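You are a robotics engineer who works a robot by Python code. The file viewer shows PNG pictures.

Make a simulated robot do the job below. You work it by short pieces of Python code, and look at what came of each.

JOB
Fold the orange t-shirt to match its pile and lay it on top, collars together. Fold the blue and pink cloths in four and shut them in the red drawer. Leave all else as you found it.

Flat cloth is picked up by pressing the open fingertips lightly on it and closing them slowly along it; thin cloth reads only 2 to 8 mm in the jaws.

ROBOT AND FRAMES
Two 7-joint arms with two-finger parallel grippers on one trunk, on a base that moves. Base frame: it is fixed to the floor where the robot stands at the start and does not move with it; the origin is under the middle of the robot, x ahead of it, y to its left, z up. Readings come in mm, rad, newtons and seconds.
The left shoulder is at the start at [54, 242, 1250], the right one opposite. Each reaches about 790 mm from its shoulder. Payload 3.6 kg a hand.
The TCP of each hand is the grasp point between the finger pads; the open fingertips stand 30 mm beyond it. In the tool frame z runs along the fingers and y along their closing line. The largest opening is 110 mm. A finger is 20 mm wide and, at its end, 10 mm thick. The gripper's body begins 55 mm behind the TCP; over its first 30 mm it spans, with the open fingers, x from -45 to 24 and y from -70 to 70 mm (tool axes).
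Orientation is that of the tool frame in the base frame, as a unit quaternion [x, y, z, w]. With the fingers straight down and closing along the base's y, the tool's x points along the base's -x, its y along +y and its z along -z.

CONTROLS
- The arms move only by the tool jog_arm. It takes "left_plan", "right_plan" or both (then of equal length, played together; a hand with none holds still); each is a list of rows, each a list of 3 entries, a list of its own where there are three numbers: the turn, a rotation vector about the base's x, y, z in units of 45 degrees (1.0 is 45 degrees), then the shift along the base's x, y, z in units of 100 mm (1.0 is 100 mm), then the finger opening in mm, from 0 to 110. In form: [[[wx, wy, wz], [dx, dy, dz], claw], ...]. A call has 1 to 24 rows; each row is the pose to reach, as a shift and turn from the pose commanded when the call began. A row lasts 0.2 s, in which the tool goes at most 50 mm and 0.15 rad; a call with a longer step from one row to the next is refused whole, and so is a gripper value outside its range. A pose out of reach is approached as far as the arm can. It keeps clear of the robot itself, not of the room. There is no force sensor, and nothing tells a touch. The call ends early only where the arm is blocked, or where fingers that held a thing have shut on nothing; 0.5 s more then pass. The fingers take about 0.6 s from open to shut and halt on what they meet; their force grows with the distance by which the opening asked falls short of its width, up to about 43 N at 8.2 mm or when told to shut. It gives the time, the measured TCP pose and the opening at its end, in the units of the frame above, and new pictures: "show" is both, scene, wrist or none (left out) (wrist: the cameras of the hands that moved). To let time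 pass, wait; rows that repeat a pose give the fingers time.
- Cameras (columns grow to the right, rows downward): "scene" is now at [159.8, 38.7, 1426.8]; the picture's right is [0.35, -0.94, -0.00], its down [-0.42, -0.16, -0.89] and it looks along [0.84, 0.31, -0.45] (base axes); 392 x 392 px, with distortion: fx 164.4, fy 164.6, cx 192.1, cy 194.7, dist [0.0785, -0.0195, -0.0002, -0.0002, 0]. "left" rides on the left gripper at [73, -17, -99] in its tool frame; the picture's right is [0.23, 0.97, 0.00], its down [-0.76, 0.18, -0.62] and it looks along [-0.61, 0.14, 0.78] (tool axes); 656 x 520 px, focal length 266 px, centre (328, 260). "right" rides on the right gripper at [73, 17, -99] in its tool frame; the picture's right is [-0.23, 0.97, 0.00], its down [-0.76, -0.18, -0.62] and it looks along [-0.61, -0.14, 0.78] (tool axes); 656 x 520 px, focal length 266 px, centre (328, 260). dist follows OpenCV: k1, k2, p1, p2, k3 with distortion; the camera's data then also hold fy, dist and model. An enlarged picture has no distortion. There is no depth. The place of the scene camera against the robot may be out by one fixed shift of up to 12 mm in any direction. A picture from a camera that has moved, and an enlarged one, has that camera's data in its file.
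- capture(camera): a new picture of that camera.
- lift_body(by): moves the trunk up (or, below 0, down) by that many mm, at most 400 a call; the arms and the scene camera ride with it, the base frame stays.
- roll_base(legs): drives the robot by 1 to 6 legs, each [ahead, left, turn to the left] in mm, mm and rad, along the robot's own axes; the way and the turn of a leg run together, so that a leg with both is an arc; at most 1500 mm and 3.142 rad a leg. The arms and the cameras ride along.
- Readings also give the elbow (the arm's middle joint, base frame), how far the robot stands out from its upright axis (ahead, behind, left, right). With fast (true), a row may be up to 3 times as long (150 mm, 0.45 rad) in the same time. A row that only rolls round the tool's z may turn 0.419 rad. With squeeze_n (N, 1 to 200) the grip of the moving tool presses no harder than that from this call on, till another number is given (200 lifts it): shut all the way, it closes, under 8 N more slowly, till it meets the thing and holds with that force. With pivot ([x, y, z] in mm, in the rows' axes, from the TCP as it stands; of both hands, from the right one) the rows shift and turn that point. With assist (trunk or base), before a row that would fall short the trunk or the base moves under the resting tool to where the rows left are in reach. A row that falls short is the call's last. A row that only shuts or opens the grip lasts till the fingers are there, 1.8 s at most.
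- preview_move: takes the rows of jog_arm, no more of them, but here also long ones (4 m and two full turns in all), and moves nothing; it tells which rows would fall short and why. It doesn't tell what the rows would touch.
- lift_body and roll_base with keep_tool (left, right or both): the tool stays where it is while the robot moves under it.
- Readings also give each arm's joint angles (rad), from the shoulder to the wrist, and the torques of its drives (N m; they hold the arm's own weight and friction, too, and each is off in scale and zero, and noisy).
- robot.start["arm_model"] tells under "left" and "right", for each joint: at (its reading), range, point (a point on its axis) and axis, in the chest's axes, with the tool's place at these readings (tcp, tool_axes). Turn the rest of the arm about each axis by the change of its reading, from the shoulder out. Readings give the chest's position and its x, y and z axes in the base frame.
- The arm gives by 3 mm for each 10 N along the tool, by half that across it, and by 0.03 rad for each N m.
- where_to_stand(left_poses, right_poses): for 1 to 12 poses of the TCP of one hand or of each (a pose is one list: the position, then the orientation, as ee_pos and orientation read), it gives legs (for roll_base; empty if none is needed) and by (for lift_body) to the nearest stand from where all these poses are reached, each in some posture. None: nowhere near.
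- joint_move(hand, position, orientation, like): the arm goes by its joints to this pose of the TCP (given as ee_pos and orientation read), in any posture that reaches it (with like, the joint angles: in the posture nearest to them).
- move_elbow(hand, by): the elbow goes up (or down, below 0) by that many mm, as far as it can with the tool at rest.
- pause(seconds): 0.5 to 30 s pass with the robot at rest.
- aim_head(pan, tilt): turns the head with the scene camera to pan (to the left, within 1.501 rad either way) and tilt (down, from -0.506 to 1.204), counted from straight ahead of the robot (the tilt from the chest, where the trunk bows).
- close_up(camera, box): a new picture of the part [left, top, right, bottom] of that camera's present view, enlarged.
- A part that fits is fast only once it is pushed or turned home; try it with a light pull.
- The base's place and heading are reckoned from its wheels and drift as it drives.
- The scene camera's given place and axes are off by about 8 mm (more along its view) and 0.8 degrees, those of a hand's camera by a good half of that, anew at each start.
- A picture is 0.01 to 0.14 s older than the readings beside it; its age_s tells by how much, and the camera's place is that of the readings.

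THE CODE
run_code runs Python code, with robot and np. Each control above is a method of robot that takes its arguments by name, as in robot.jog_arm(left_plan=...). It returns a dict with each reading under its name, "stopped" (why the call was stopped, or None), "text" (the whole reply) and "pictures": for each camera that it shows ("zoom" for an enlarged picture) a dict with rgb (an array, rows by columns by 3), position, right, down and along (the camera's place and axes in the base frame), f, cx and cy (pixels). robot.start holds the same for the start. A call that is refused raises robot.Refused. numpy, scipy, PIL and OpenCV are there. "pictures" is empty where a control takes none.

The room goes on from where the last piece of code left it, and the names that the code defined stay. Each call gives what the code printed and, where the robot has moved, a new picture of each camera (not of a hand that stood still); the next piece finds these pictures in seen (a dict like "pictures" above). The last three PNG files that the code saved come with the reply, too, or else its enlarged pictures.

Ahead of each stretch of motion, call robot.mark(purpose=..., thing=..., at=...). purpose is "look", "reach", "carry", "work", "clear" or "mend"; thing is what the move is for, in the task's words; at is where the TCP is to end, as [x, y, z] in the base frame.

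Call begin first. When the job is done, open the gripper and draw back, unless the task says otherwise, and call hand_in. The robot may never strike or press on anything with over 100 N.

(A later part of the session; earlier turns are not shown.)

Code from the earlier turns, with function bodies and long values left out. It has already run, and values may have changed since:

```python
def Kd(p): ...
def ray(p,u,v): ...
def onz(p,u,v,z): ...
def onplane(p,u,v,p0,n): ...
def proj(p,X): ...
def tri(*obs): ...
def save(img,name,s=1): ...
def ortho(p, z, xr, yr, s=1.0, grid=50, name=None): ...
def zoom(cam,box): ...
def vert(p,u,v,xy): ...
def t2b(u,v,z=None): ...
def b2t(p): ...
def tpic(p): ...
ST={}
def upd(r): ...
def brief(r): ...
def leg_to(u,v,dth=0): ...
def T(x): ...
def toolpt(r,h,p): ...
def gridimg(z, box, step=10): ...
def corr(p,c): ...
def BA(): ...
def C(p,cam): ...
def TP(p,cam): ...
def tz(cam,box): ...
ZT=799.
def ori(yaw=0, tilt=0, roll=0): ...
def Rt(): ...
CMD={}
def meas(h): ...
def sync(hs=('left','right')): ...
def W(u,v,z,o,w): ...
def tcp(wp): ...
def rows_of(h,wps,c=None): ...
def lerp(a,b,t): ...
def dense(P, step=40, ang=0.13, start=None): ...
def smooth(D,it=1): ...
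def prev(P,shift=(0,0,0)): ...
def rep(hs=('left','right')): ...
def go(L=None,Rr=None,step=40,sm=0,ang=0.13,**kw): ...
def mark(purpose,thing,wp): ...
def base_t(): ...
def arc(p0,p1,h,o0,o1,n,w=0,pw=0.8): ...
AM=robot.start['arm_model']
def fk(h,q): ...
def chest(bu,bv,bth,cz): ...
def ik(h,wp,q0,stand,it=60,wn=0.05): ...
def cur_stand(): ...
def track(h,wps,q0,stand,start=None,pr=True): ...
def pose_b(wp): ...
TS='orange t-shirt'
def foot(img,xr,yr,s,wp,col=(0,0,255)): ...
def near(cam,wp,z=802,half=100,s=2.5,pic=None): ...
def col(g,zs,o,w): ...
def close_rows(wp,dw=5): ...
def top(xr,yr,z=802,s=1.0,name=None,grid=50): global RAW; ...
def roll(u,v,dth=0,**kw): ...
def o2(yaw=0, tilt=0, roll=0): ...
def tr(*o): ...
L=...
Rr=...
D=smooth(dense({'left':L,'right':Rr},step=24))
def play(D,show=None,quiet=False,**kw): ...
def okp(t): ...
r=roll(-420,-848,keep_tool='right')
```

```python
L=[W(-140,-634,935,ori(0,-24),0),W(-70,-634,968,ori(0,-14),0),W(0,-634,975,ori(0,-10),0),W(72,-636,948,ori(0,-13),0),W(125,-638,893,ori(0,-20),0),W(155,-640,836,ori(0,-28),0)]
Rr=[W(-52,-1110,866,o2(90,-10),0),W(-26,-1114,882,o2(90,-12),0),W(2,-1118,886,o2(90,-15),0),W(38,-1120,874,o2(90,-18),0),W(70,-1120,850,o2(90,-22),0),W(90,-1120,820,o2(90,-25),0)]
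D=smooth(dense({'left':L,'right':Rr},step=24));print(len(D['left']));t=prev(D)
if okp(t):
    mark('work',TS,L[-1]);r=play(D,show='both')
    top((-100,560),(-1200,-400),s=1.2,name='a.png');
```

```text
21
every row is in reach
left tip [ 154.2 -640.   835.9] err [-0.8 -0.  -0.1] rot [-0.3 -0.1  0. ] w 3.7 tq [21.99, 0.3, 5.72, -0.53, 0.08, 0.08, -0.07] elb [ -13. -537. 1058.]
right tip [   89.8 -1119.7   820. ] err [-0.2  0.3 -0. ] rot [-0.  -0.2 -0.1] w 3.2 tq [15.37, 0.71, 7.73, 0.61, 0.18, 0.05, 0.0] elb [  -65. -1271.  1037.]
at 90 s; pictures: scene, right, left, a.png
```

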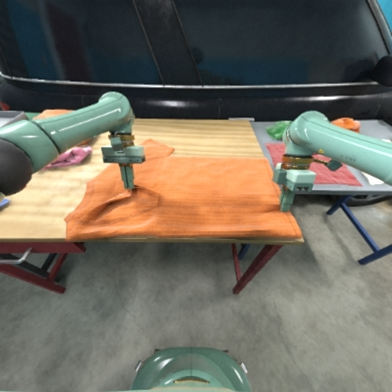

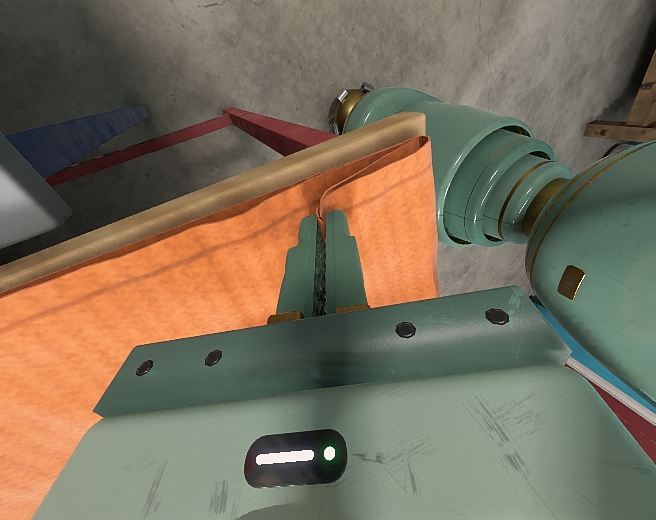

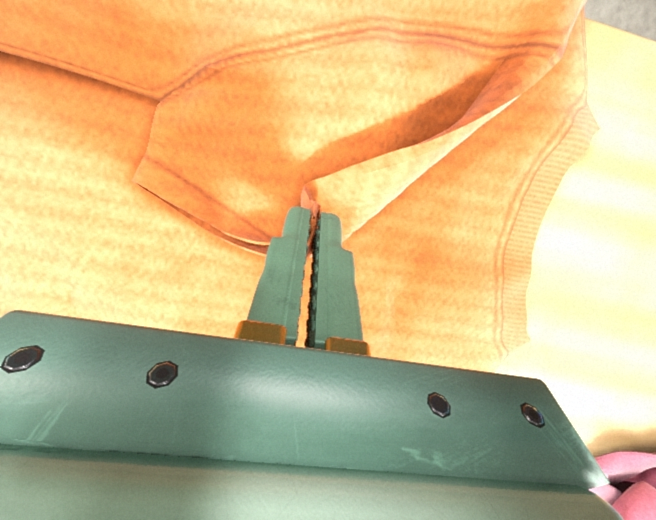

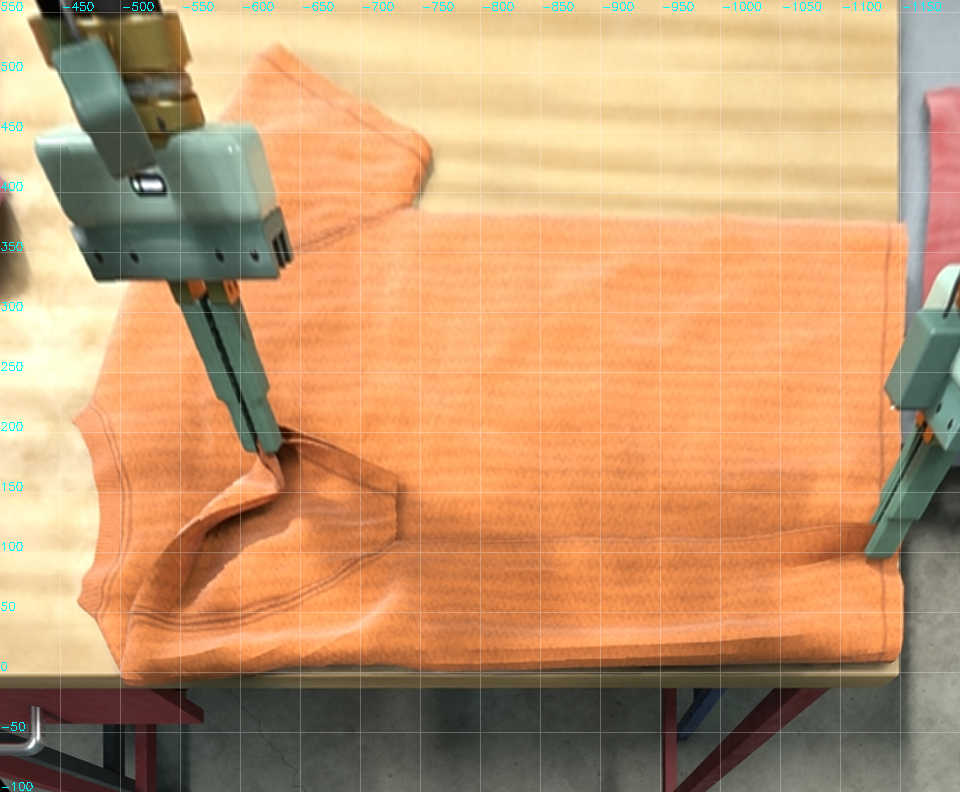

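```python
oR=o2(90,-28)
L=[W(163,-636,832,o2(-7,-27),0),W(170,-632,828,o2(-14,-26),0),W(175,-628,824,o2(-21,-25),0),W(178,-625,821,o2(-28,-24),0),W(179,-624,820,o2(-34,-23),0),W(180,-624,820,o2(-38,-22),30),W(190,-622,835,o2(-42,-18),36),W(205,-620,865,o2(-48,-13),36),W(230,-620,895,o2(-54,-8),36)]
Rr=[W(89,-1120,819,o2(90,-26),0),W(88,-1120,818,o2(90,-27),0),W(87,-1120,817,oR,0),W(87,-1120,816,oR,0),W(87,-1120,816,oR,0),W(90,-1120,817,oR,24),W(105,-1120,835,o2(90,-22),30),W(125,-1120,865,o2(90,-15),36),W(155,-1120,895,o2(90,-8),36)]
D={'left':L,'right':Rr};t=prev(D)
if okp(t):
    mark('clear',TS,L[-1]);r=play(D,show='both')
    top((-100,560),(-1200,-400),s=1.2,name='a.png');
```

```text
every row is in reach
left tip [ 229.8 -620.1  895.3] err [-0.2 -0.1  0.3] rot [-0.  -0.1 -0. ] w 36.1 tq [21.73, -0.45, 5.72, 1.03, -0.12, 0.05, -0.03] elb [ -13. -530. 1070.]
right tip [  155.1 -1119.8   894.7] err [ 0.1  0.2 -0.3] rot [ 0.2  0.  -0.2] w 35.9 tq [16.19, 0.59, 7.26, 0.89, 0.21, 0.0, 0.05] elb [  -60. -1269.  1064.]
at 93 s; pictures: scene, right, left, a.png
```

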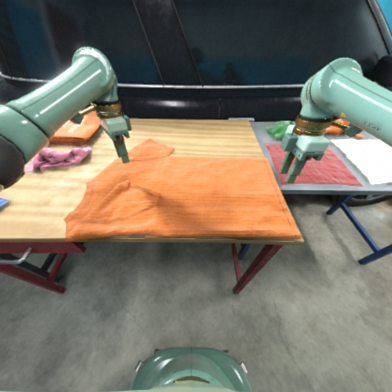

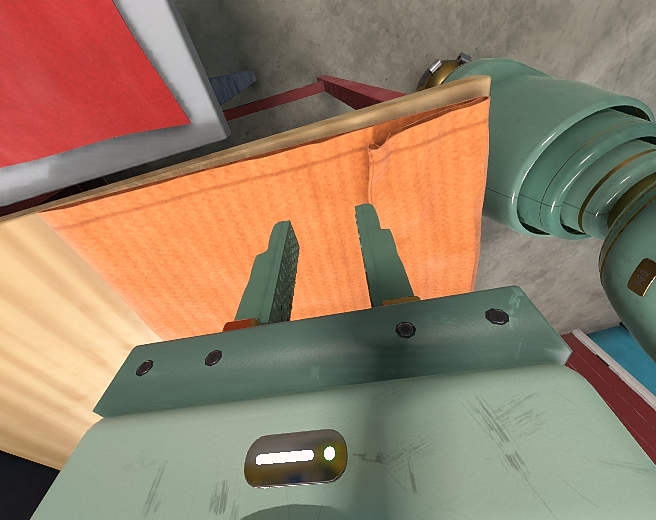

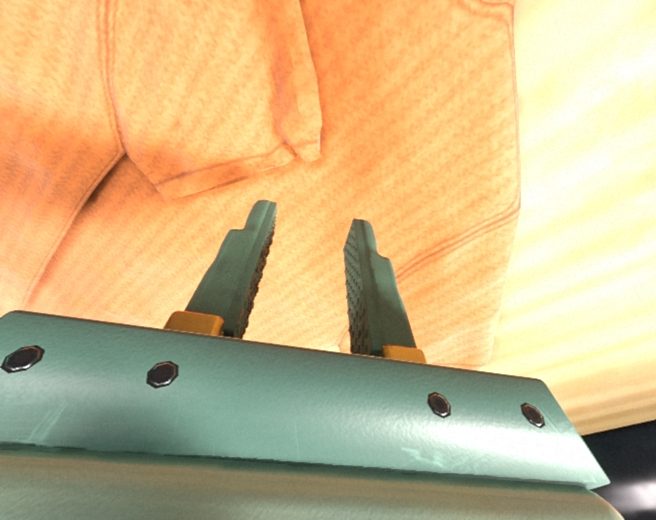

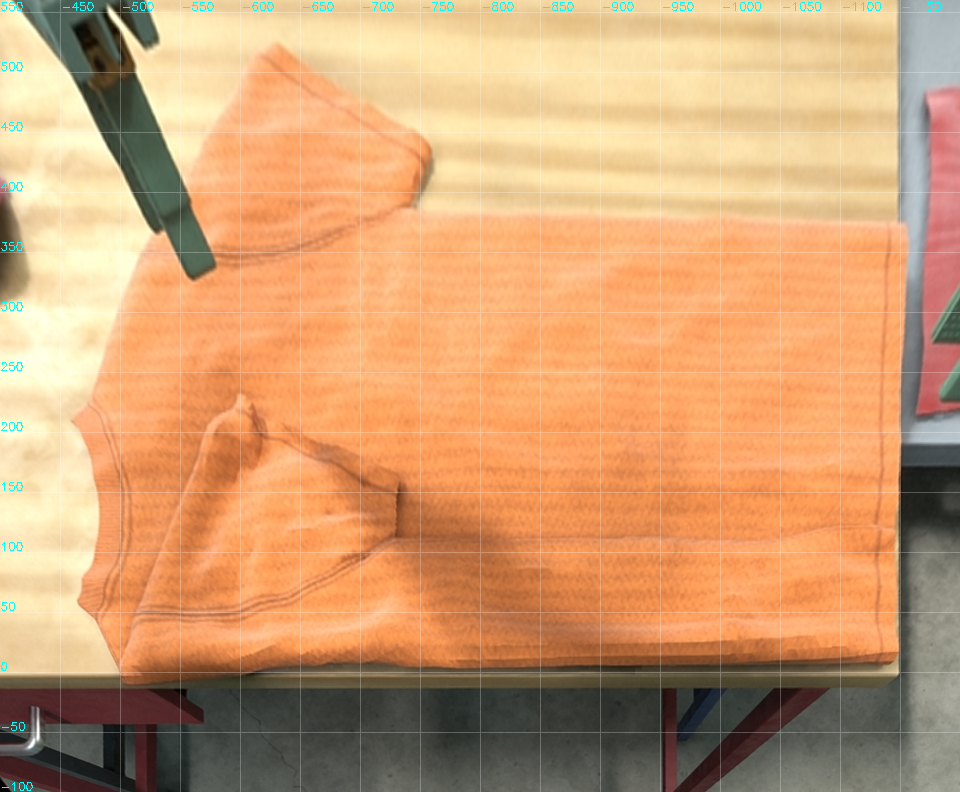

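```python
PRs=TP(seen['right'],'right');st=cur_stand();print(st,PRs['position'])
Zq=tz('right',[420,40,656,300]);save(Zq['rgb'],'a.png',1.5);print(Zq['rgb'].shape)
def sil(p,pts,st):
    for u,v in pts:
        o,w=ray(p,u,v);o2_=o[:2]-st[:2];t=-np.dot(o2_,w[:2])/np.dot(w[:2],w[:2]);X=o+t*w
        print((u,v),(X-[st[0],st[1],0]).round(),'r',round(np.linalg.norm(X[:2]-st[:2])))
sil(PRs,[(490,200),(510,228),(545,238),(580,238),(600,240),(600,275),(615,320),(650,375),(480,60),(560,80),(640,110),(655,160)],st)
for cz in (1101,1050,1000):
  for d,th in ((235,0),(235,-0.15),(235,-0.25),(215,0)):
    s_=(-d,-880,th,cz)
    a=track('left',[W(495,-660,ZT,o2(-90,-3),0)],ST['left_joint angles'],s_,start=W(300,-620,895,o2(-54,-8),0),pr=False)[0]
    b=track('right',[W(365,-1128,ZT,o2(90,-3),0)],ST['right_joint angles'],s_,start=W(300,-1120,895,o2(90,-8),0),pr=False)[0]
    print(cz,d,th,'L',round(a[1]),a[0].round(2),'R',round(b[1]),b[0].round(2))
```

```text
(np.float64(-420.2), np.float64(-848.9), 0.002, 1101.4) [  155.21719651 -1199.85050736  1028.16974534]
(520, 656, 3)
(490, 200) [ 92.  99. 366.] r 135
(510, 228) [117. 115. 493.] r 164
(545, 238) [ 95. 101. 576.] r 138
(580, 238) [ 66.  78. 626.] r 102
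(600, 240) [ 55.  68. 655.] r 87
(600, 275) [ 95. 101. 711.] r 139
(615, 320) [135. 125. 790.] r 184
(650, 375) [165. 138. 878.] r 215
(480, 60) [ -48. -209.   25.] r 214
(560, 80) [ -49. -167.  351.] r 174
(640, 110) [ -46. -129.  548.] r 137
(655, 160) [-29. -60. 620.] r 67
1101 235 0 L 35 [ 1.67 -0.   -0.7   0.06  1.19 -1.78 -0.96] R 0 [ 1.4   0.58 -1.12  1.29  1.95 -2.13 -0.22]
1101 235 -0.15 L 4 [ 1.61  0.22 -0.87  0.2   1.49 -1.88 -0.88] R 0 [ 1.46  0.29 -1.13  1.02  1.87 -2.12 -0.35]
1101 235 -0.25 L 0 [ 1.46  0.51 -0.84  0.65  1.67 -2.08 -0.61] R 0 [ 1.51  0.07 -1.15  0.78  1.79 -2.06 -0.49]
1101 215 0 L 19 [ 1.56  0.09 -0.75  0.36  1.36 -1.97 -0.77] R 0 [ 1.38  0.64 -1.13  1.41  1.98 -2.13 -0.16]
1050 235 0 L 19 [ 1.68  0.08 -0.64  0.36  1.34 -2.1  -0.71] R 0 [ 1.53  0.64 -1.13  1.42  2.13 -2.26 -0.06]
1050 235 -0.15 L 0 [ 1.58  0.36 -0.73  0.63  1.65 -2.27 -0.51] R 0 [ 1.57  0.35 -1.13  1.18  2.05 -2.29 -0.15]
1050 235 -0.25 L 0 [ 1.5   0.6  -0.78  0.88  1.85 -2.34 -0.35] R 0 [ 1.6   0.14 -1.12  0.98  1.97 -2.27 -0.26]
1050 215 0 L 1 [ 1.74  0.03 -0.78  0.19  1.46 -2.03 -0.79] R 0 [ 1.53  0.7  -1.16  1.53  2.15 -2.25 -0.  ]
1000 235 0 L 4 [ 1.87  0.02 -0.63  0.19  1.39 -2.16 -0.72] R 0 [ 1.69  0.69 -1.17  1.51  2.31 -2.37  0.09]
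1000 235 -0.15 L 0 [ 1.61  0.39 -0.58  0.83  1.85 -2.66 -0.17] R 0 [ 1.71  0.4  -1.15  1.29  2.25 -2.42  0.02]
1000 235 -0.25 L 0 [ 1.62  0.68 -0.86  1.02  2.1  -2.52 -0.14] R 0 [ 1.72  0.19 -1.12  1.1   2.17 -2.42 -0.07]
1000 215 0 L 0 [ 1.68  0.12 -0.52  0.64  1.59 -2.54 -0.34] R 0 [ 1.69  0.74 -1.19  1.61  2.34 -2.35  0.13]
at 93 s; pictures: a.png
```

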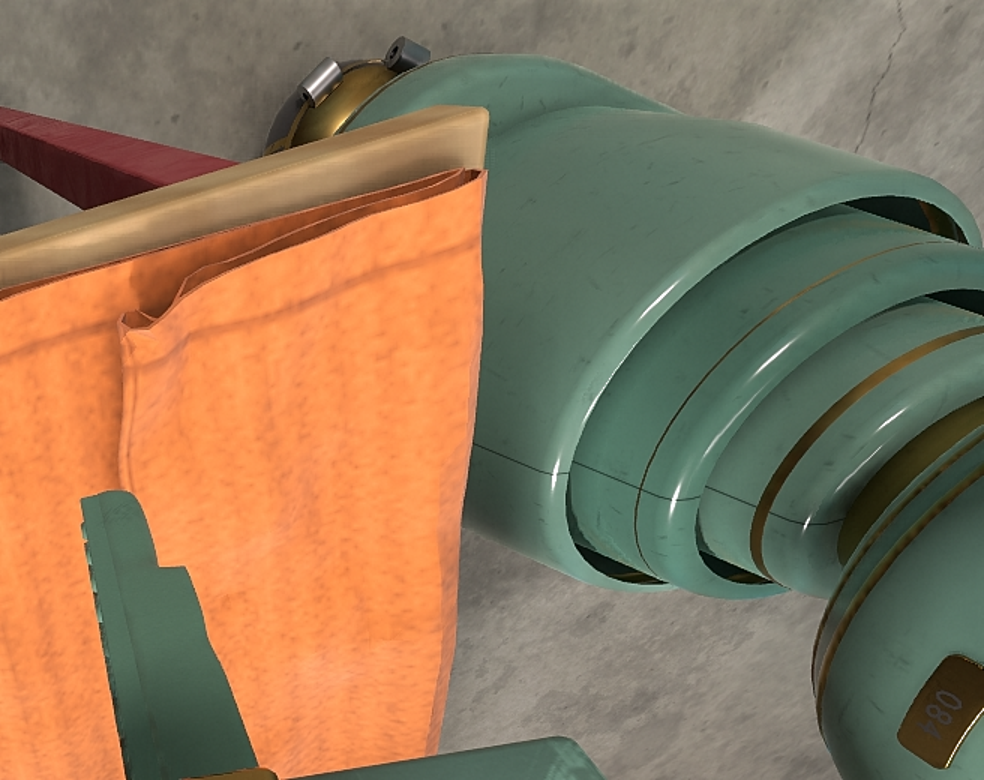

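```python
gL=(495,-660);gR=(365,-1126)
oL=o2(-90,-2);oR=o2(90,-3)
mark('reach',TS,W(*gL,ZT,oL,38))
r=roll(-242,-880,-0.25,keep_tool='both');rep()
L=[W(440,-650,880,o2(-85,-2),40),W(*gL,840,oL,40)]
Rr=[W(330,-1124,880,oR,40),W(*gR,840,oR,40)]
D=smooth(dense({'left':L,'right':Rr},step=35))
t=prev({'left':D['left']+[W(*gL,797,oL,40)],'right':D['right']+[W(*gR,797,oR,40)]})
if okp(t):
    r=play(D,show='both')
    save(np.hstack([near('left',CMD['left'],pic=r['pictures']['left']),near('right',CMD['right'],pic=r['pictures']['right'])]),'a.png')
```

```text
base (array([-241.7, -882.2]), -0.256) None
left tip [ 229.1 -621.8  895. ] err [0. 0. 0.] rot [0. 0. 0.] w 36.1 tq [10.08, 3.64, 6.95, -0.97, 0.09, -0.06, -0.06] elb [  74. -400. 1080.]
right tip [  151.3 -1121.    895.1] err [0. 0. 0.] rot [0. 0. 0.] w 35.9 tq [13.66, 0.54, 7.44, 0.07, 0.17, 0.02, 0.08] elb [   21. -1358.  1069.]
every row is in reach
left tip [ 494.6 -660.5  839.5] err [-0.4 -0.5 -0.5] rot [-0.2  0.2  0. ] w 39.1 tq [20.79, 1.73, 4.19, 2.34, -0.13, 0.02, -0.08] elb [ 218. -604. 1037.]
right tip [  365.6 -1125.3   839.9] err [ 0.6  0.7 -0.1] rot [ 0.3 -0.1 -0.1] w 38.9 tq [18.35, -0.6, 3.93, 2.42, 0.12, -0.06, 0.02] elb [   98. -1207.  1040.]
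at 100 s; pictures: scene, right, left, a.png
```

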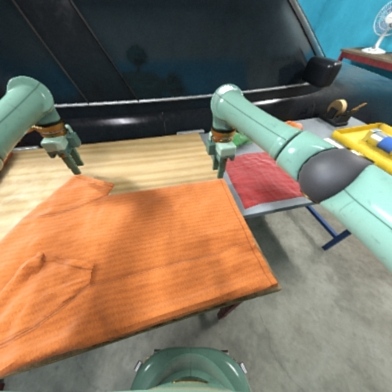

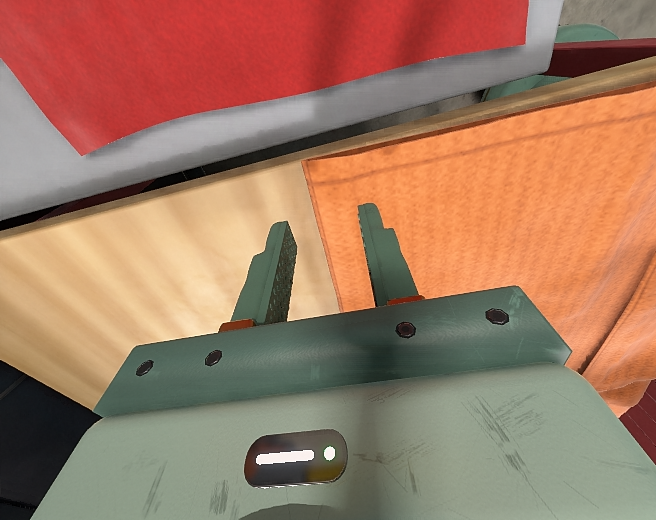

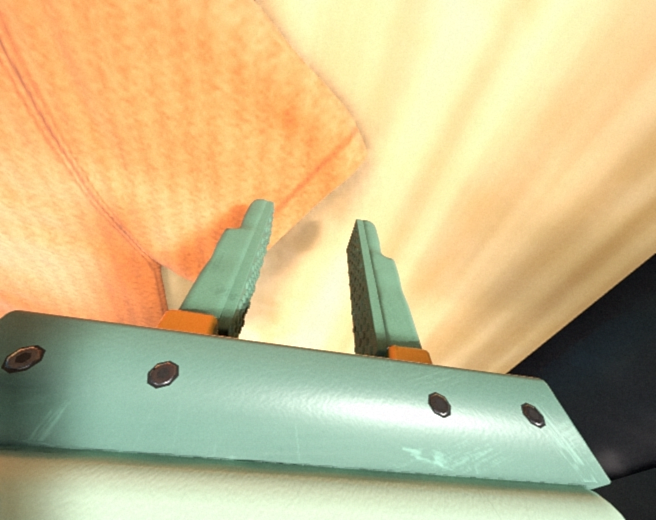

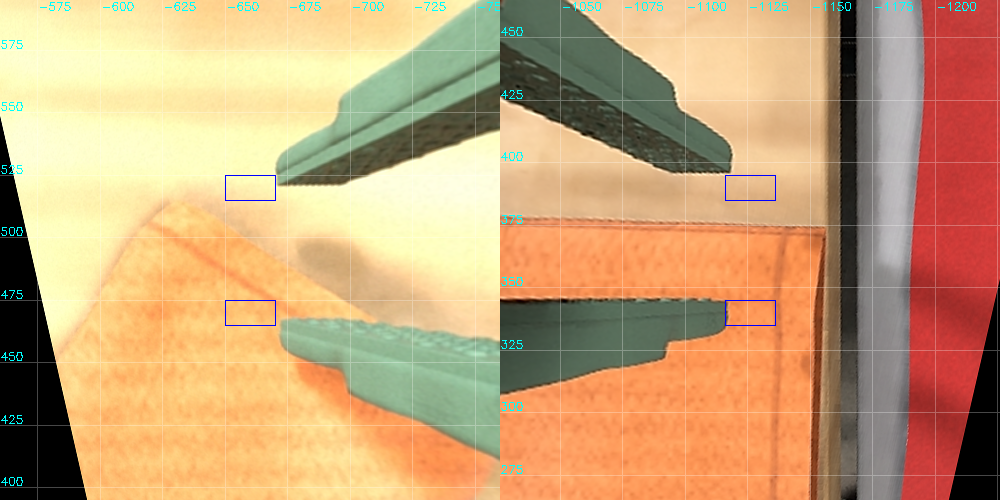

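```python
gL=(490,-660);gR=(362,-1126)
zs=[820,808,802,798.5]
r=play({'left':col(gL,zs,oL,40),'right':col(gR,zs,oR,40)},show='wrist')
save(np.hstack([zoom('left',[200,130,440,320])['rgb'],zoom('right',[220,130,440,304])['rgb']]),'a.png')
```

```text
left tip [ 489.4 -659.9  799.8] err [-0.6  0.1  1.3] rot [-0.2  0.2  0. ] w 39.1 tq [18.96, 1.37, 3.72, 1.45, -0.21, -0.13, -0.14] elb [ 214. -602. 1017.]
right tip [  362.2 -1126.    801.6] err [ 0.2 -0.   3.1] rot [ 0.1 -0.2  0. ] w 38.9 tq [15.43, -1.74, 3.85, 1.8, -0.05, 0.16, 0.03] elb [   94. -1204.  1020.]
at 102 s; pictures: scene, right, left, a.png
```

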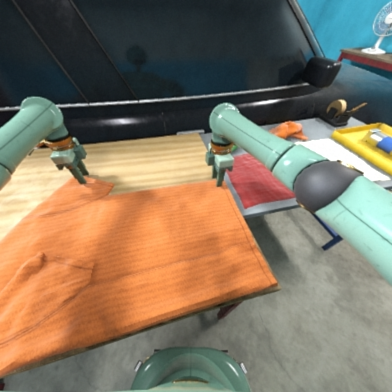

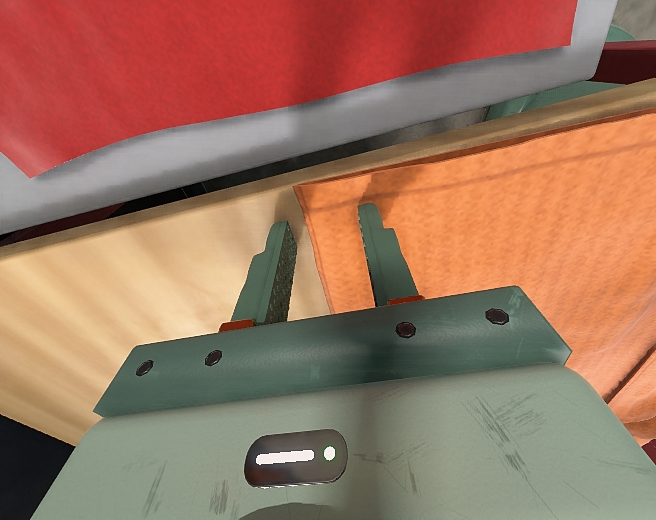

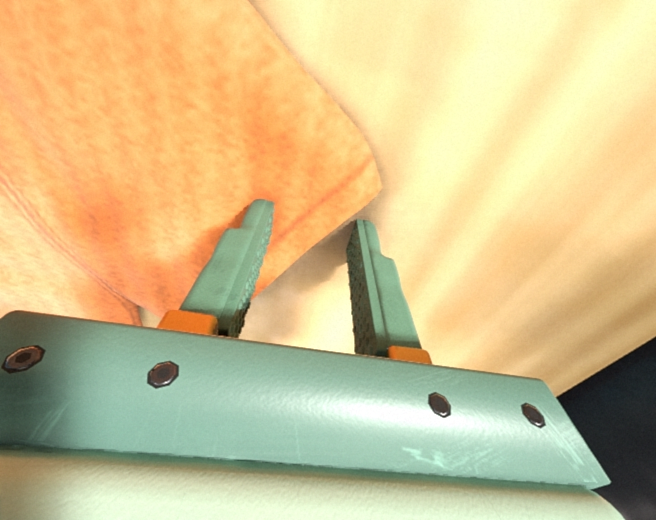

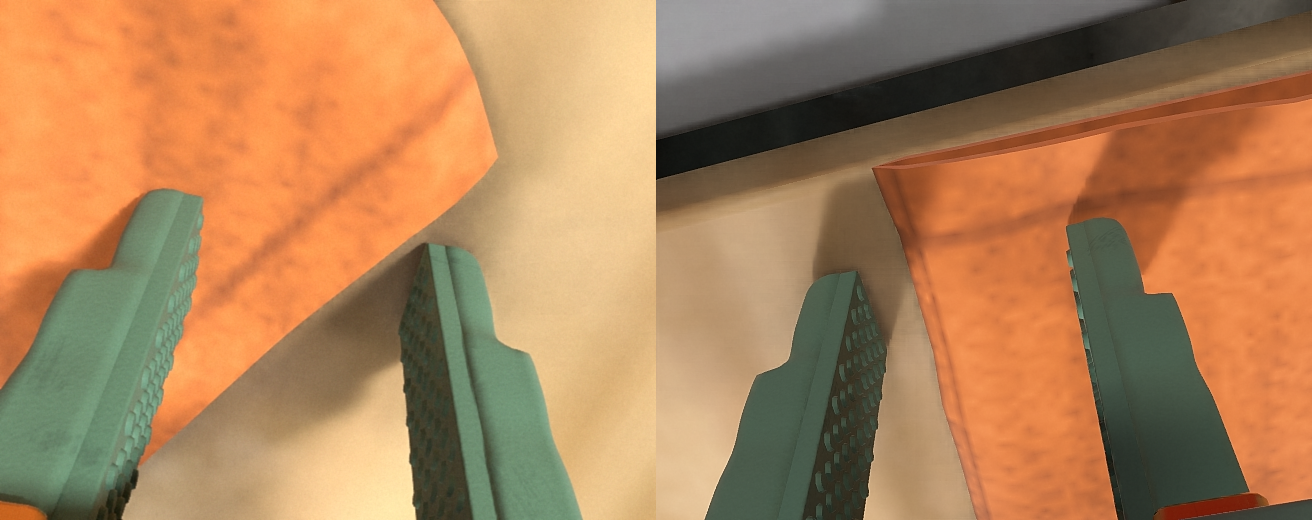

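```python
def edge_close(wp,dirv,frac=1.0,dw=5,z=None):
    # close while the finger on the dirv side stays put (frac=1)
    p,o,w0=wp;out=[];ws=list(np.arange(w0-dw,11,-dw))+[0,0,0]
    wprev=w0
    for i,w in enumerate(ws):
        wn=max(w,4)
        q=p+np.array(dirv,float)*frac*(w0-wn)/2
        if z is not None:q[2]=z
        out.append((q,o,float(w)))
    return out
mark('work',TS,W(70,-660,820,oL,0))
r=play({'left':edge_close(W(*gL,798,oL,40),[-1,0,0],0.9),'right':edge_close(W(*gR,799.5,oR,40),[-1,0,0],0.9)},show='wrist')
save(np.hstack([zoom('left',[200,130,440,320])['rgb'],zoom('right',[220,130,440,304])['rgb']]),'a.png')
```

```text
left tip [ 474.  -660.   800.2] err [0.2 0.  2.2] rot [-0.2 -0.   0. ] w 2.5 tq [16.88, 2.02, 3.87, 0.68, -0.03, -0.18, -0.05] elb [ 204. -579. 1006.]
right tip [  346.8 -1125.6   802.6] err [1.  0.4 3.1] rot [ 0.3 -0.2  0.2] w 2.3 tq [15.1, -0.77, 4.39, 0.83, 0.07, -0.25, -0.01] elb [   86. -1226.  1010.]
at 103 s; pictures: scene, right, left, a.png
```

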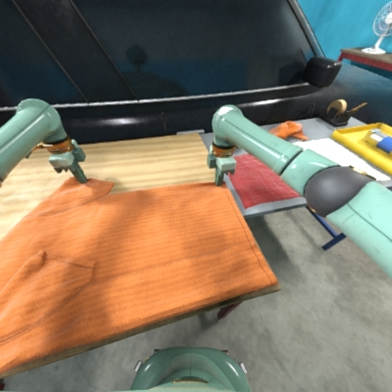

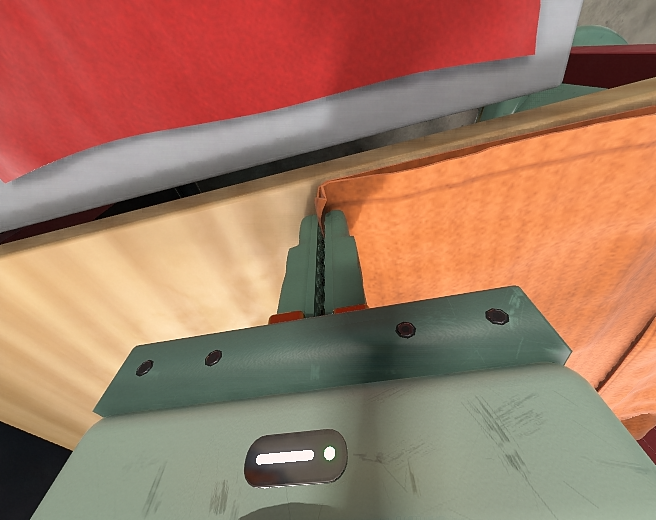

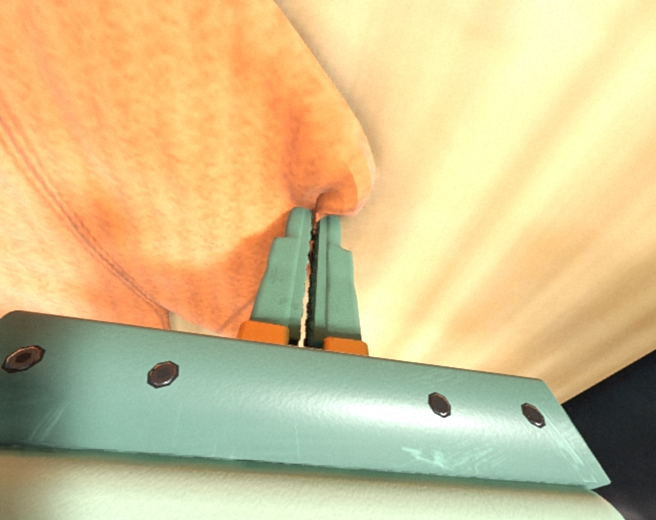

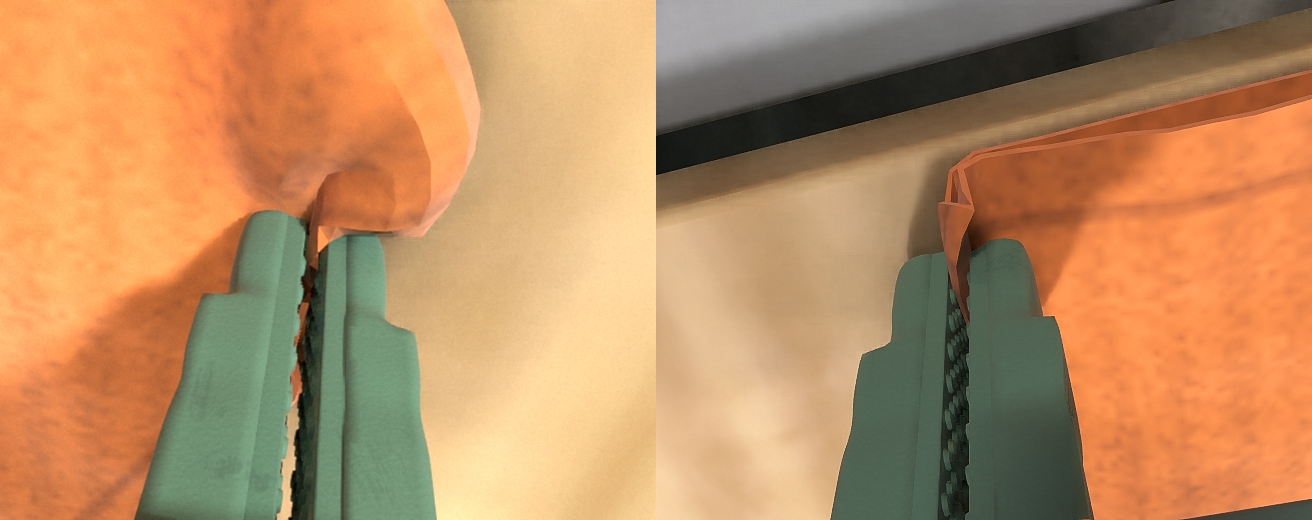

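```python
L=[W(462,-660,840,oL,0),W(425,-660,895,o2(-90,0),0),W(365,-660,945,o2(-90,2),0),W(290,-660,962,o2(-90,5),0)]
Rr=[W(342,-1126,817,oR,0),W(328,-1126,836,o2(90,0),0),W(308,-1126,850,o2(90,2),0),W(285,-1126,854,o2(90,5),0)]
D=smooth(dense({'left':L,'right':Rr},step=26));t=prev(D)
if okp(t):
    r=play(D)
    if not r['bad'] and min(r['left_width'],r['right_width'])>1.2:
        r=roll(-345,-900,0,keep_tool='both');rep()
        L=[W(215,-660,945,o2(-90,10),0),W(150,-660,900,o2(-90,16),0),W(112,-660,858,o2(-90,20),0),W(96,-660,826,o2(-90,23),0)]
        Rr=[W(265,-1126,852,o2(90,10),0),W(247,-1126,843,o2(90,16),0),W(234,-1126,831,o2(90,21),0),W(227,-1126,818,o2(90,25),0)]
        D=smooth(dense({'left':L,'right':Rr},step=26));t=prev(D)
        if okp(t):
            r=play(D,show='both');top((-100,450),(-1200,-400),s=1.2,name='a.png');
```

```text
every row is in reach
left tip [ 290.  -659.4  962.5] err [-0.   0.6  0.5] rot [ 0.1  0.1 -0. ] w 2.5 tq [12.71, 1.12, 6.84, -1.2, -0.15, -0.17, -0.06] elb [ 120. -431. 1087.]
right tip [  284.8 -1125.7   854.4] err [-0.2  0.3  0.4] rot [-0.2  0.   0.1] w 2.3 tq [16.57, -0.91, 7.87, 1.44, 0.08, -0.08, -0.05] elb [   49. -1308.  1015.]
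base (array([-350.5, -894.7]), 0.009) None
left tip [ 289.  -655.1  961.3] err [0. 0. 0.] rot [0. 0. 0.] w 2.5 tq [20.33, 0.62, 6.12, 0.37, -0.09, -0.08, -0.07] elb [  39. -521. 1069.]
right tip [  287.6 -1120.7   854.4] err [0. 0. 0.] rot [0. 0. 0.] w 2.3 tq [16.66, 1.4, 6.99, 2.2, -0.02, 0.01, 0.06] elb [   30. -1279.  1023.]
every row is in reach
left tip [  95.6 -659.9  826.6] err [-0.4  0.1  0.6] rot [-0.2  0.   0.2] w 2.5 tq [11.23, 3.92, 5.89, 0.98, -0.38, -0.25, -0.04] elb [-109. -403.  968.]
right tip [  226.8 -1126.    818.3] err [-0.2 -0.   0.3] rot [ 0.1 -0.3 -0. ] w 2.3 tq [12.97, 2.54, 7.6, 1.45, -0.24, -0.04, -0.01] elb [  -44. -1352.   980.]
at 113 s; pictures: scene, right, left, a.png
```

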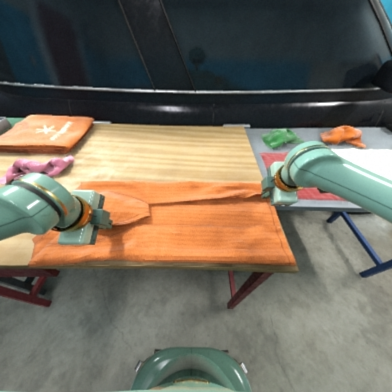

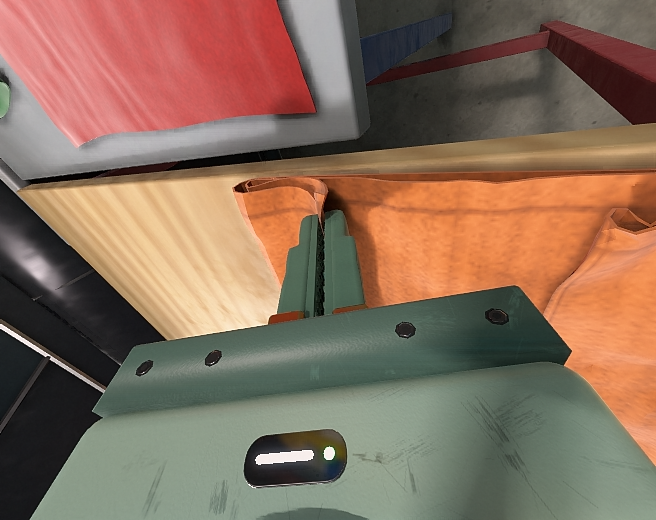

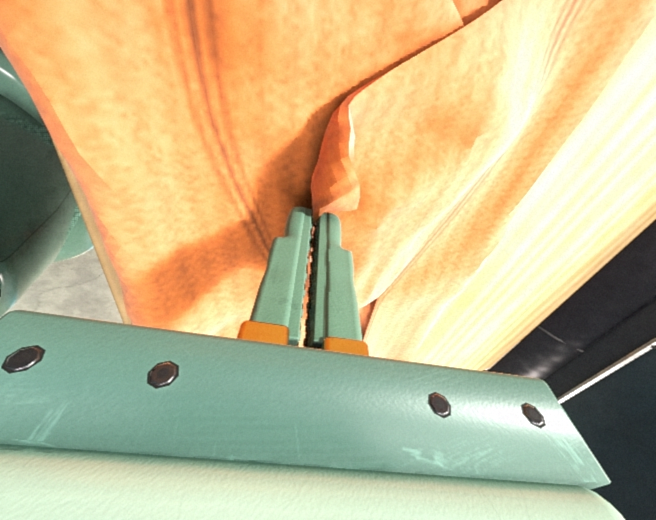

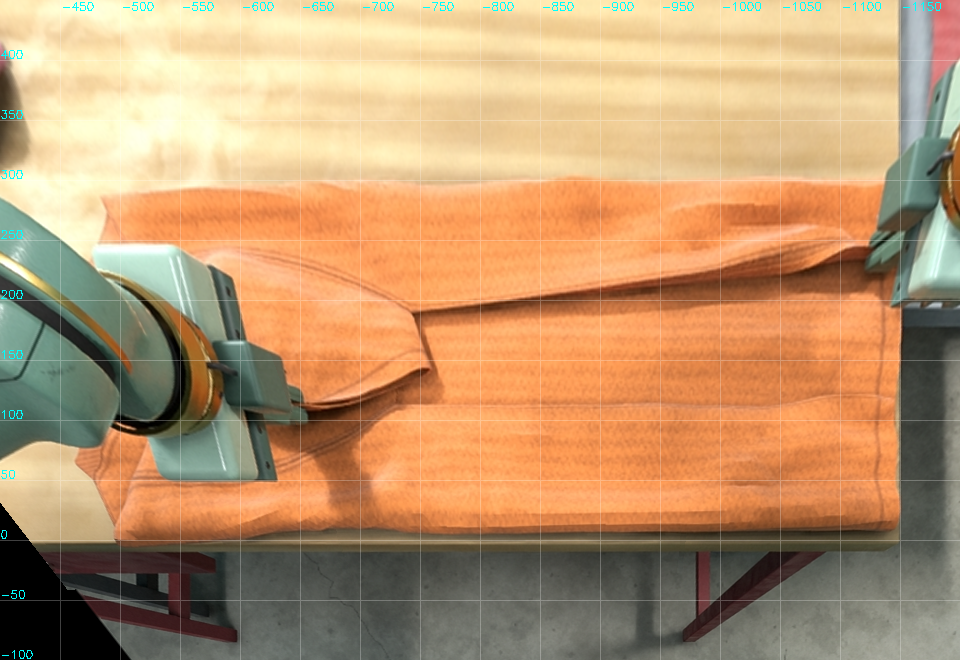

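```python
PRs=TP(seen['right'],'right');print(onz(PRs,233,190,809),onz(PRs,245,180,803),onz(PRs,612,208,815))
oL=o2(-90,25);oR=o2(90,28)
L=[W(86,-660,823,oL,0),W(77,-660,820,oL,0),W(72,-660,818,oL,0),W(72,-660,818,oL,0),W(69,-660,819,oL,24),W(60,-660,838,o2(-90,20),30),W(58,-665,870,o2(-90,13),36),W(70,-675,905,o2(-85,6),36)]
Rr=[W(220,-1126,816,oR,0),W(214,-1126,814,oR,0),W(211,-1126,813,oR,0),W(211,-1126,813,oR,0),W(208,-1126,814,oR,24),W(197,-1126,833,o2(90,22),30),W(192,-1126,865,o2(90,15),36),W(195,-1126,900,o2(85,8),36)]
D={'left':L,'right':Rr};t=prev(D)
if okp(t):
    mark('clear',TS,L[-1]);r=play(D,show='both');top((-100,450),(-1200,-400),s=1.2,name='a.png');
```

```text
[  297.92193437 -1148.28873607   809.        ] [  289.69262023 -1152.25419627   803.        ] [  110.6140948  -1139.53803377   815.        ]
left hand would fall short: row 2, 3, 4, 5, 6 (row 2: joint 4 at its end (1 is at the shoulder); short by 3.0 mm and 0.0 rad; another posture of the arm reaches the last pose; with assist the robot looks for a place from which the rows are in reach)
at 113 s; pictures: scene
```

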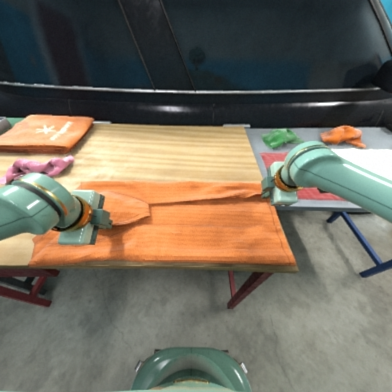

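```python
oL=o2(-90,17);oR=o2(90,28)
L=[W(84,-660,823,o2(-90,21),0),W(72,-660,820,o2(-90,19),0),W(65,-660,818,oL,0),W(65,-660,818,oL,0),W(63,-660,819,oL,24),W(55,-660,838,o2(-90,12),30),W(55,-665,870,o2(-90,8),36),W(70,-675,905,o2(-85,4),36)]
Rr=[W(215,-1126,816,oR,0),W(203,-1126,814,oR,0),W(195,-1126,813,oR,0),W(195,-1126,813,oR,0),W(192,-1126,814,oR,24),W(181,-1126,833,o2(90,22),30),W(176,-1126,865,o2(90,15),36),W(180,-1126,900,o2(85,8),36)]
D={'left':L,'right':Rr};t=prev(D)
if okp(t):
    mark('clear',TS,L[-1]);r=play(D,show='both');top((-100,450),(-1200,-400),s=1.2,name='a.png');
```

```text
every row is in reach
left tip [  69.3 -674.8  906. ] err [-0.7  0.2  1. ] rot [-0.1 -0.1 -0.1] w 36.1 tq [13.03, 1.8, 6.43, -1.26, -0.17, -0.07, -0.1] elb [ -48. -415. 1046.]
right tip [  179.4 -1125.8   900.7] err [-0.6  0.2  0.7] rot [ 0.  -0.  -0.1] w 35.9 tq [13.07, 1.53, 7.69, 0.56, -0.09, -0.04, 0.03] elb [  -18. -1353.  1049.]
at 115 s; pictures: scene, right, left, a.png
```

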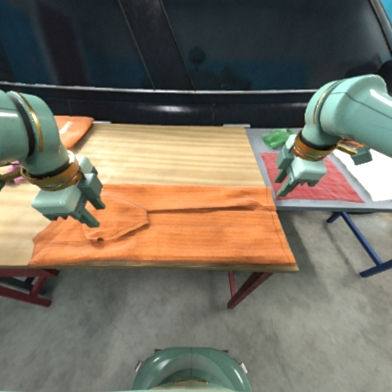

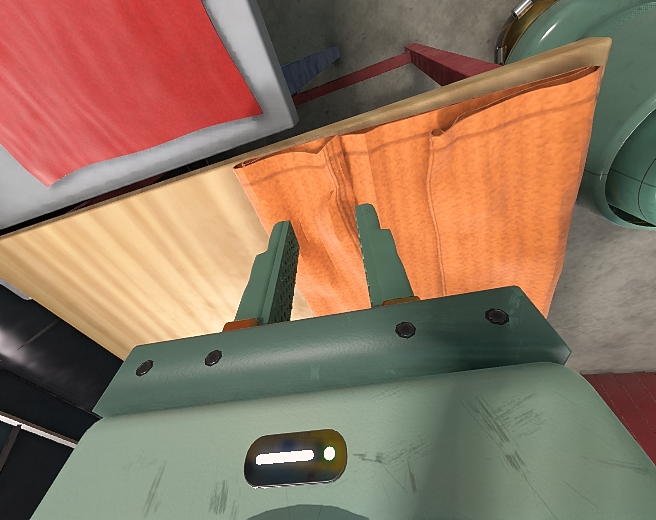

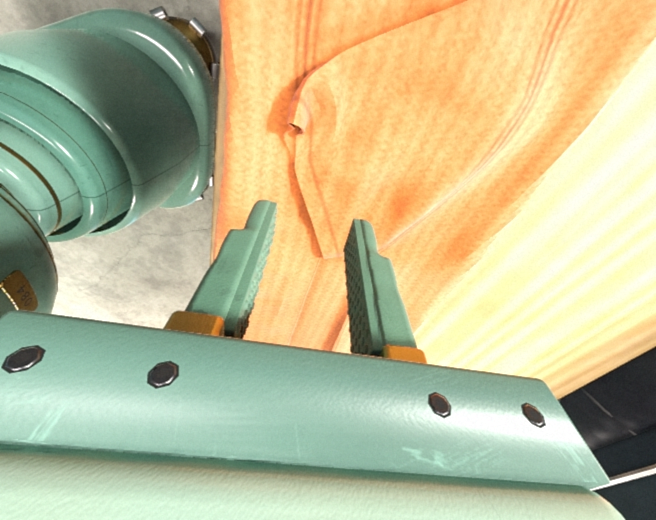

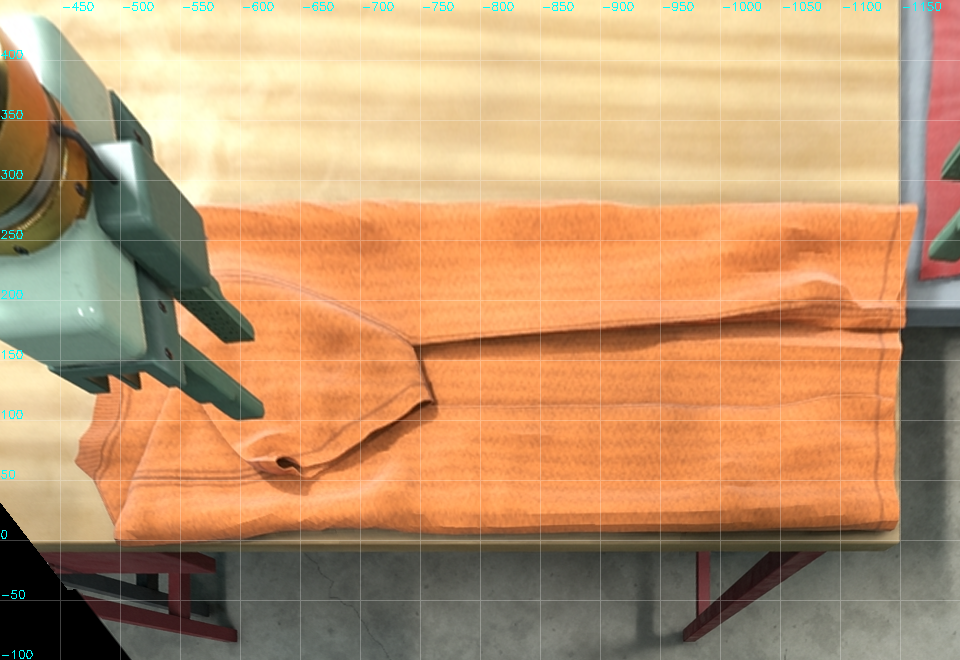

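```python
def marg(h,q):
    lo,hi=np.array(AM[h]['range']).T;m=np.minimum(q-lo,hi-q);return round(float(m.min()),2),int(m.argmin())+1
for far in('left','right'):
  for bu,th in((-300,0),(-330,0),(-290,-0.25),(-290,0.25)):
    out=[]
    for h in('left','right'):
        u=250 if h==far else 25
        s0=(bu,-1010+200*th*-1*0,th,1101)
        a=track(h,[W(u,-1130,ZT,o2(0,0,3),0),W(u,-1015,990,o2(0,0,-5),0)],ST[h+'_joint angles'],s0,pr=False)
        s1=(bu,s0[1]+390,th,1101)
        b=track(h,[W(u,-510,820,o2(0,0,-30),0)],a[-1][0],s1,start=W(u,-625,990,o2(0,0,-5),0),pr=False)
        out.append((h,[(round(x[1]),marg(h,x[0])) for x in a+b]))
    print(far,bu,th,out)
```

```text
left -300 0 [('left', [(1, (0.03, 2)), (0, (0.45, 5)), (0, (0.86, 5))]), ('right', [(0, (0.07, 4)), (0, (0.23, 5)), (25, (0.03, 7))])]
left -330 0 [('left', [(14, (0.03, 2)), (0, (0.46, 5)), (0, (0.82, 5))]), ('right', [(0, (0.16, 4)), (0, (0.24, 5)), (24, (0.03, 6))])]
left -290 -0.25 [('left', [(0, (0.53, 2)), (0, (0.38, 5)), (0, (0.59, 4))]), ('right', [(0, (0.27, 4)), (0, (0.26, 5)), (79, (0.03, 2))])]
left -290 0.25 [('left', [(102, (0.03, 2)), (0, (0.13, 2)), (0, (0.7, 2))]), ('right', [(44, (0.03, 4)), (0, (0.2, 4)), (0, (0.06, 2))])]
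right -300 0 [('left', [(0, (0.2, 2)), (0, (0.35, 5)), (8, (0.03, 4))]), ('right', [(0, (0.9, 2)), (0, (0.34, 5)), (71, (0.03, 2))])]
right -330 0 [('left', [(0, (0.22, 2)), (0, (0.36, 5)), (0, (0.09, 4))]), ('right', [(0, (0.84, 2)), (0, (0.38, 5)), (84, (0.03, 2))])]
right -290 -0.25 [('left', [(0, (0.37, 7)), (0, (0.12, 4)), (52, (0.03, 3))]), ('right', [(0, (0.5, 2)), (1, (0.03, 2)), (168, (0.03, 2))])]
right -290 0.25 [('left', [(26, (0.03, 2)), (0, (0.35, 2)), (0, (0.18, 4))]), ('right', [(0, (0.61, 4)), (0, (0.29, 5)), (0, (0.16, 2))])]
at 115 s; pictures: none, as the robot has not moved
```

```python
far='left'
for bu,bv,th in((-310,-1015,-0.12),(-310,-1030,-0.08),(-320,-1040,-0.05),(-310,-1000,-0.15)):
    out=[]
    for h in('left','right'):
        u=250 if h==far else 25
        s0=(bu,bv,th,1101)
        a=track(h,[W(u,-1130,ZT,o2(0,0,3),0),W(u,-1050,950,o2(0,0,-3),0)],ST[h+'_joint angles'],s0,pr=False)
        s1=(bu,bv+478,th,1101)
        b=track(h,[W(u,-508,822,o2(0,0,-22),0)],a[-1][0],s1,start=W(u,-572,950,o2(0,0,-3),0),pr=False)
        out.append((h,[(round(x[1]),marg(h,x[0])) for x in a+b]))
    print(bu,bv,th,out)
ortho(TP(seen['right'],'right'),805,(-30,320),(-1200,-1000),s=2.5,grid=25,name='a.png');
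```

```text
-310 -1015 -0.12 [('left', [(0, (0.27, 2)), (0, (0.56, 5)), (0, (0.86, 4))]), ('right', [(0, (0.22, 4)), (0, (0.4, 5)), (0, (0.08, 2))])]
-310 -1030 -0.08 [('left', [(0, (0.25, 2)), (0, (0.56, 5)), (0, (0.89, 2))]), ('right', [(0, (0.21, 4)), (0, (0.4, 5)), (0, (0.07, 2))])]
-320 -1040 -0.05 [('left', [(0, (0.21, 2)), (0, (0.56, 2)), (0, (0.86, 2))]), ('right', [(0, (0.23, 4)), (0, (0.4, 5)), (0, (0.08, 2))])]
-310 -1000 -0.15 [('left', [(0, (0.27, 2)), (0, (0.56, 5)), (0, (0.85, 4))]), ('right', [(0, (0.23, 4)), (0, (0.4, 5)), (0, (0.09, 2))])]
at 115 s; pictures: a.png
```

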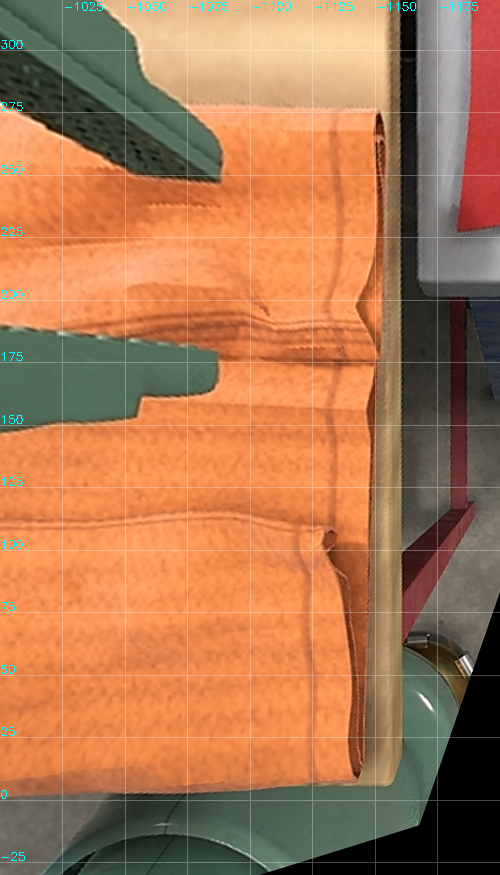

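```python
gL=(252,-1140);gR=(34,-1132)
oL=o2(0,0,3);oR=o2(0,0,3)
mark('reach',TS,W(*gL,ZT,oL,46))
r=roll(-315,-1030,-0.07,keep_tool='right');rep()
L=[W(200,-980,905,o2(-45,0,0),46),W(250,-1120,880,o2(-8,0,2),46),W(*gL,842,oL,46)]
Rr=[W(90,-1130,900,o2(45,2,0),46),W(38,-1132,875,o2(8,0,2),46),W(*gR,842,oR,46)]
D=smooth(dense({'left':L,'right':Rr},step=35));print(len(D['left']))
t=prev({'left':D['left']+[W(*gL,800,oL,46)],'right':D['right']+[W(*gR,800,oR,46)]})
if okp(t):
    r=play(D,show='both')
    save(np.hstack([near('left',CMD['left'],805,pic=r['pictures']['left']),near('right',CMD['right'],805,pic=r['pictures']['right'])]),'a.png')
```

```text
base (array([ -309.5, -1027.6]), -0.068) None
left tip [ 121.7 -837.   905.5] err [0. 0. 0.] rot [0. 0. 0.] w 36.1 tq [12.62, 1.75, 6.61, -1.04, -0.12, -0.01, -0.08] elb [  24. -570. 1046.]
right tip [  180.6 -1119.7   900.4] err [0. 0. 0.] rot [0. 0. 0.] w 35.9 tq [14.25, -0.25, 7.84, 0.38, -0.03, -0.04, -0.04] elb [   67. -1392.  1062.]
14
every row is in reach
left tip [  251.3 -1139.8   842.5] err [-0.7  0.2  0.5] rot [-0.  -0.1 -0.2] w 46.0 tq [19.13, -0.54, 5.62, -0.5, -0.18, 0.05, -0.03] elb [ 102. -903. 1067.]
right tip [   34.  -1132.2   841.8] err [-0.  -0.2 -0.2] rot [-0.  -0.1  0.2] w 44.9 tq [11.87, 0.13, 6.65, 0.15, 0.14, 0.01, -0.01] elb [   50. -1431.  1092.]
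at 122 s; pictures: scene, right, left, a.png
```

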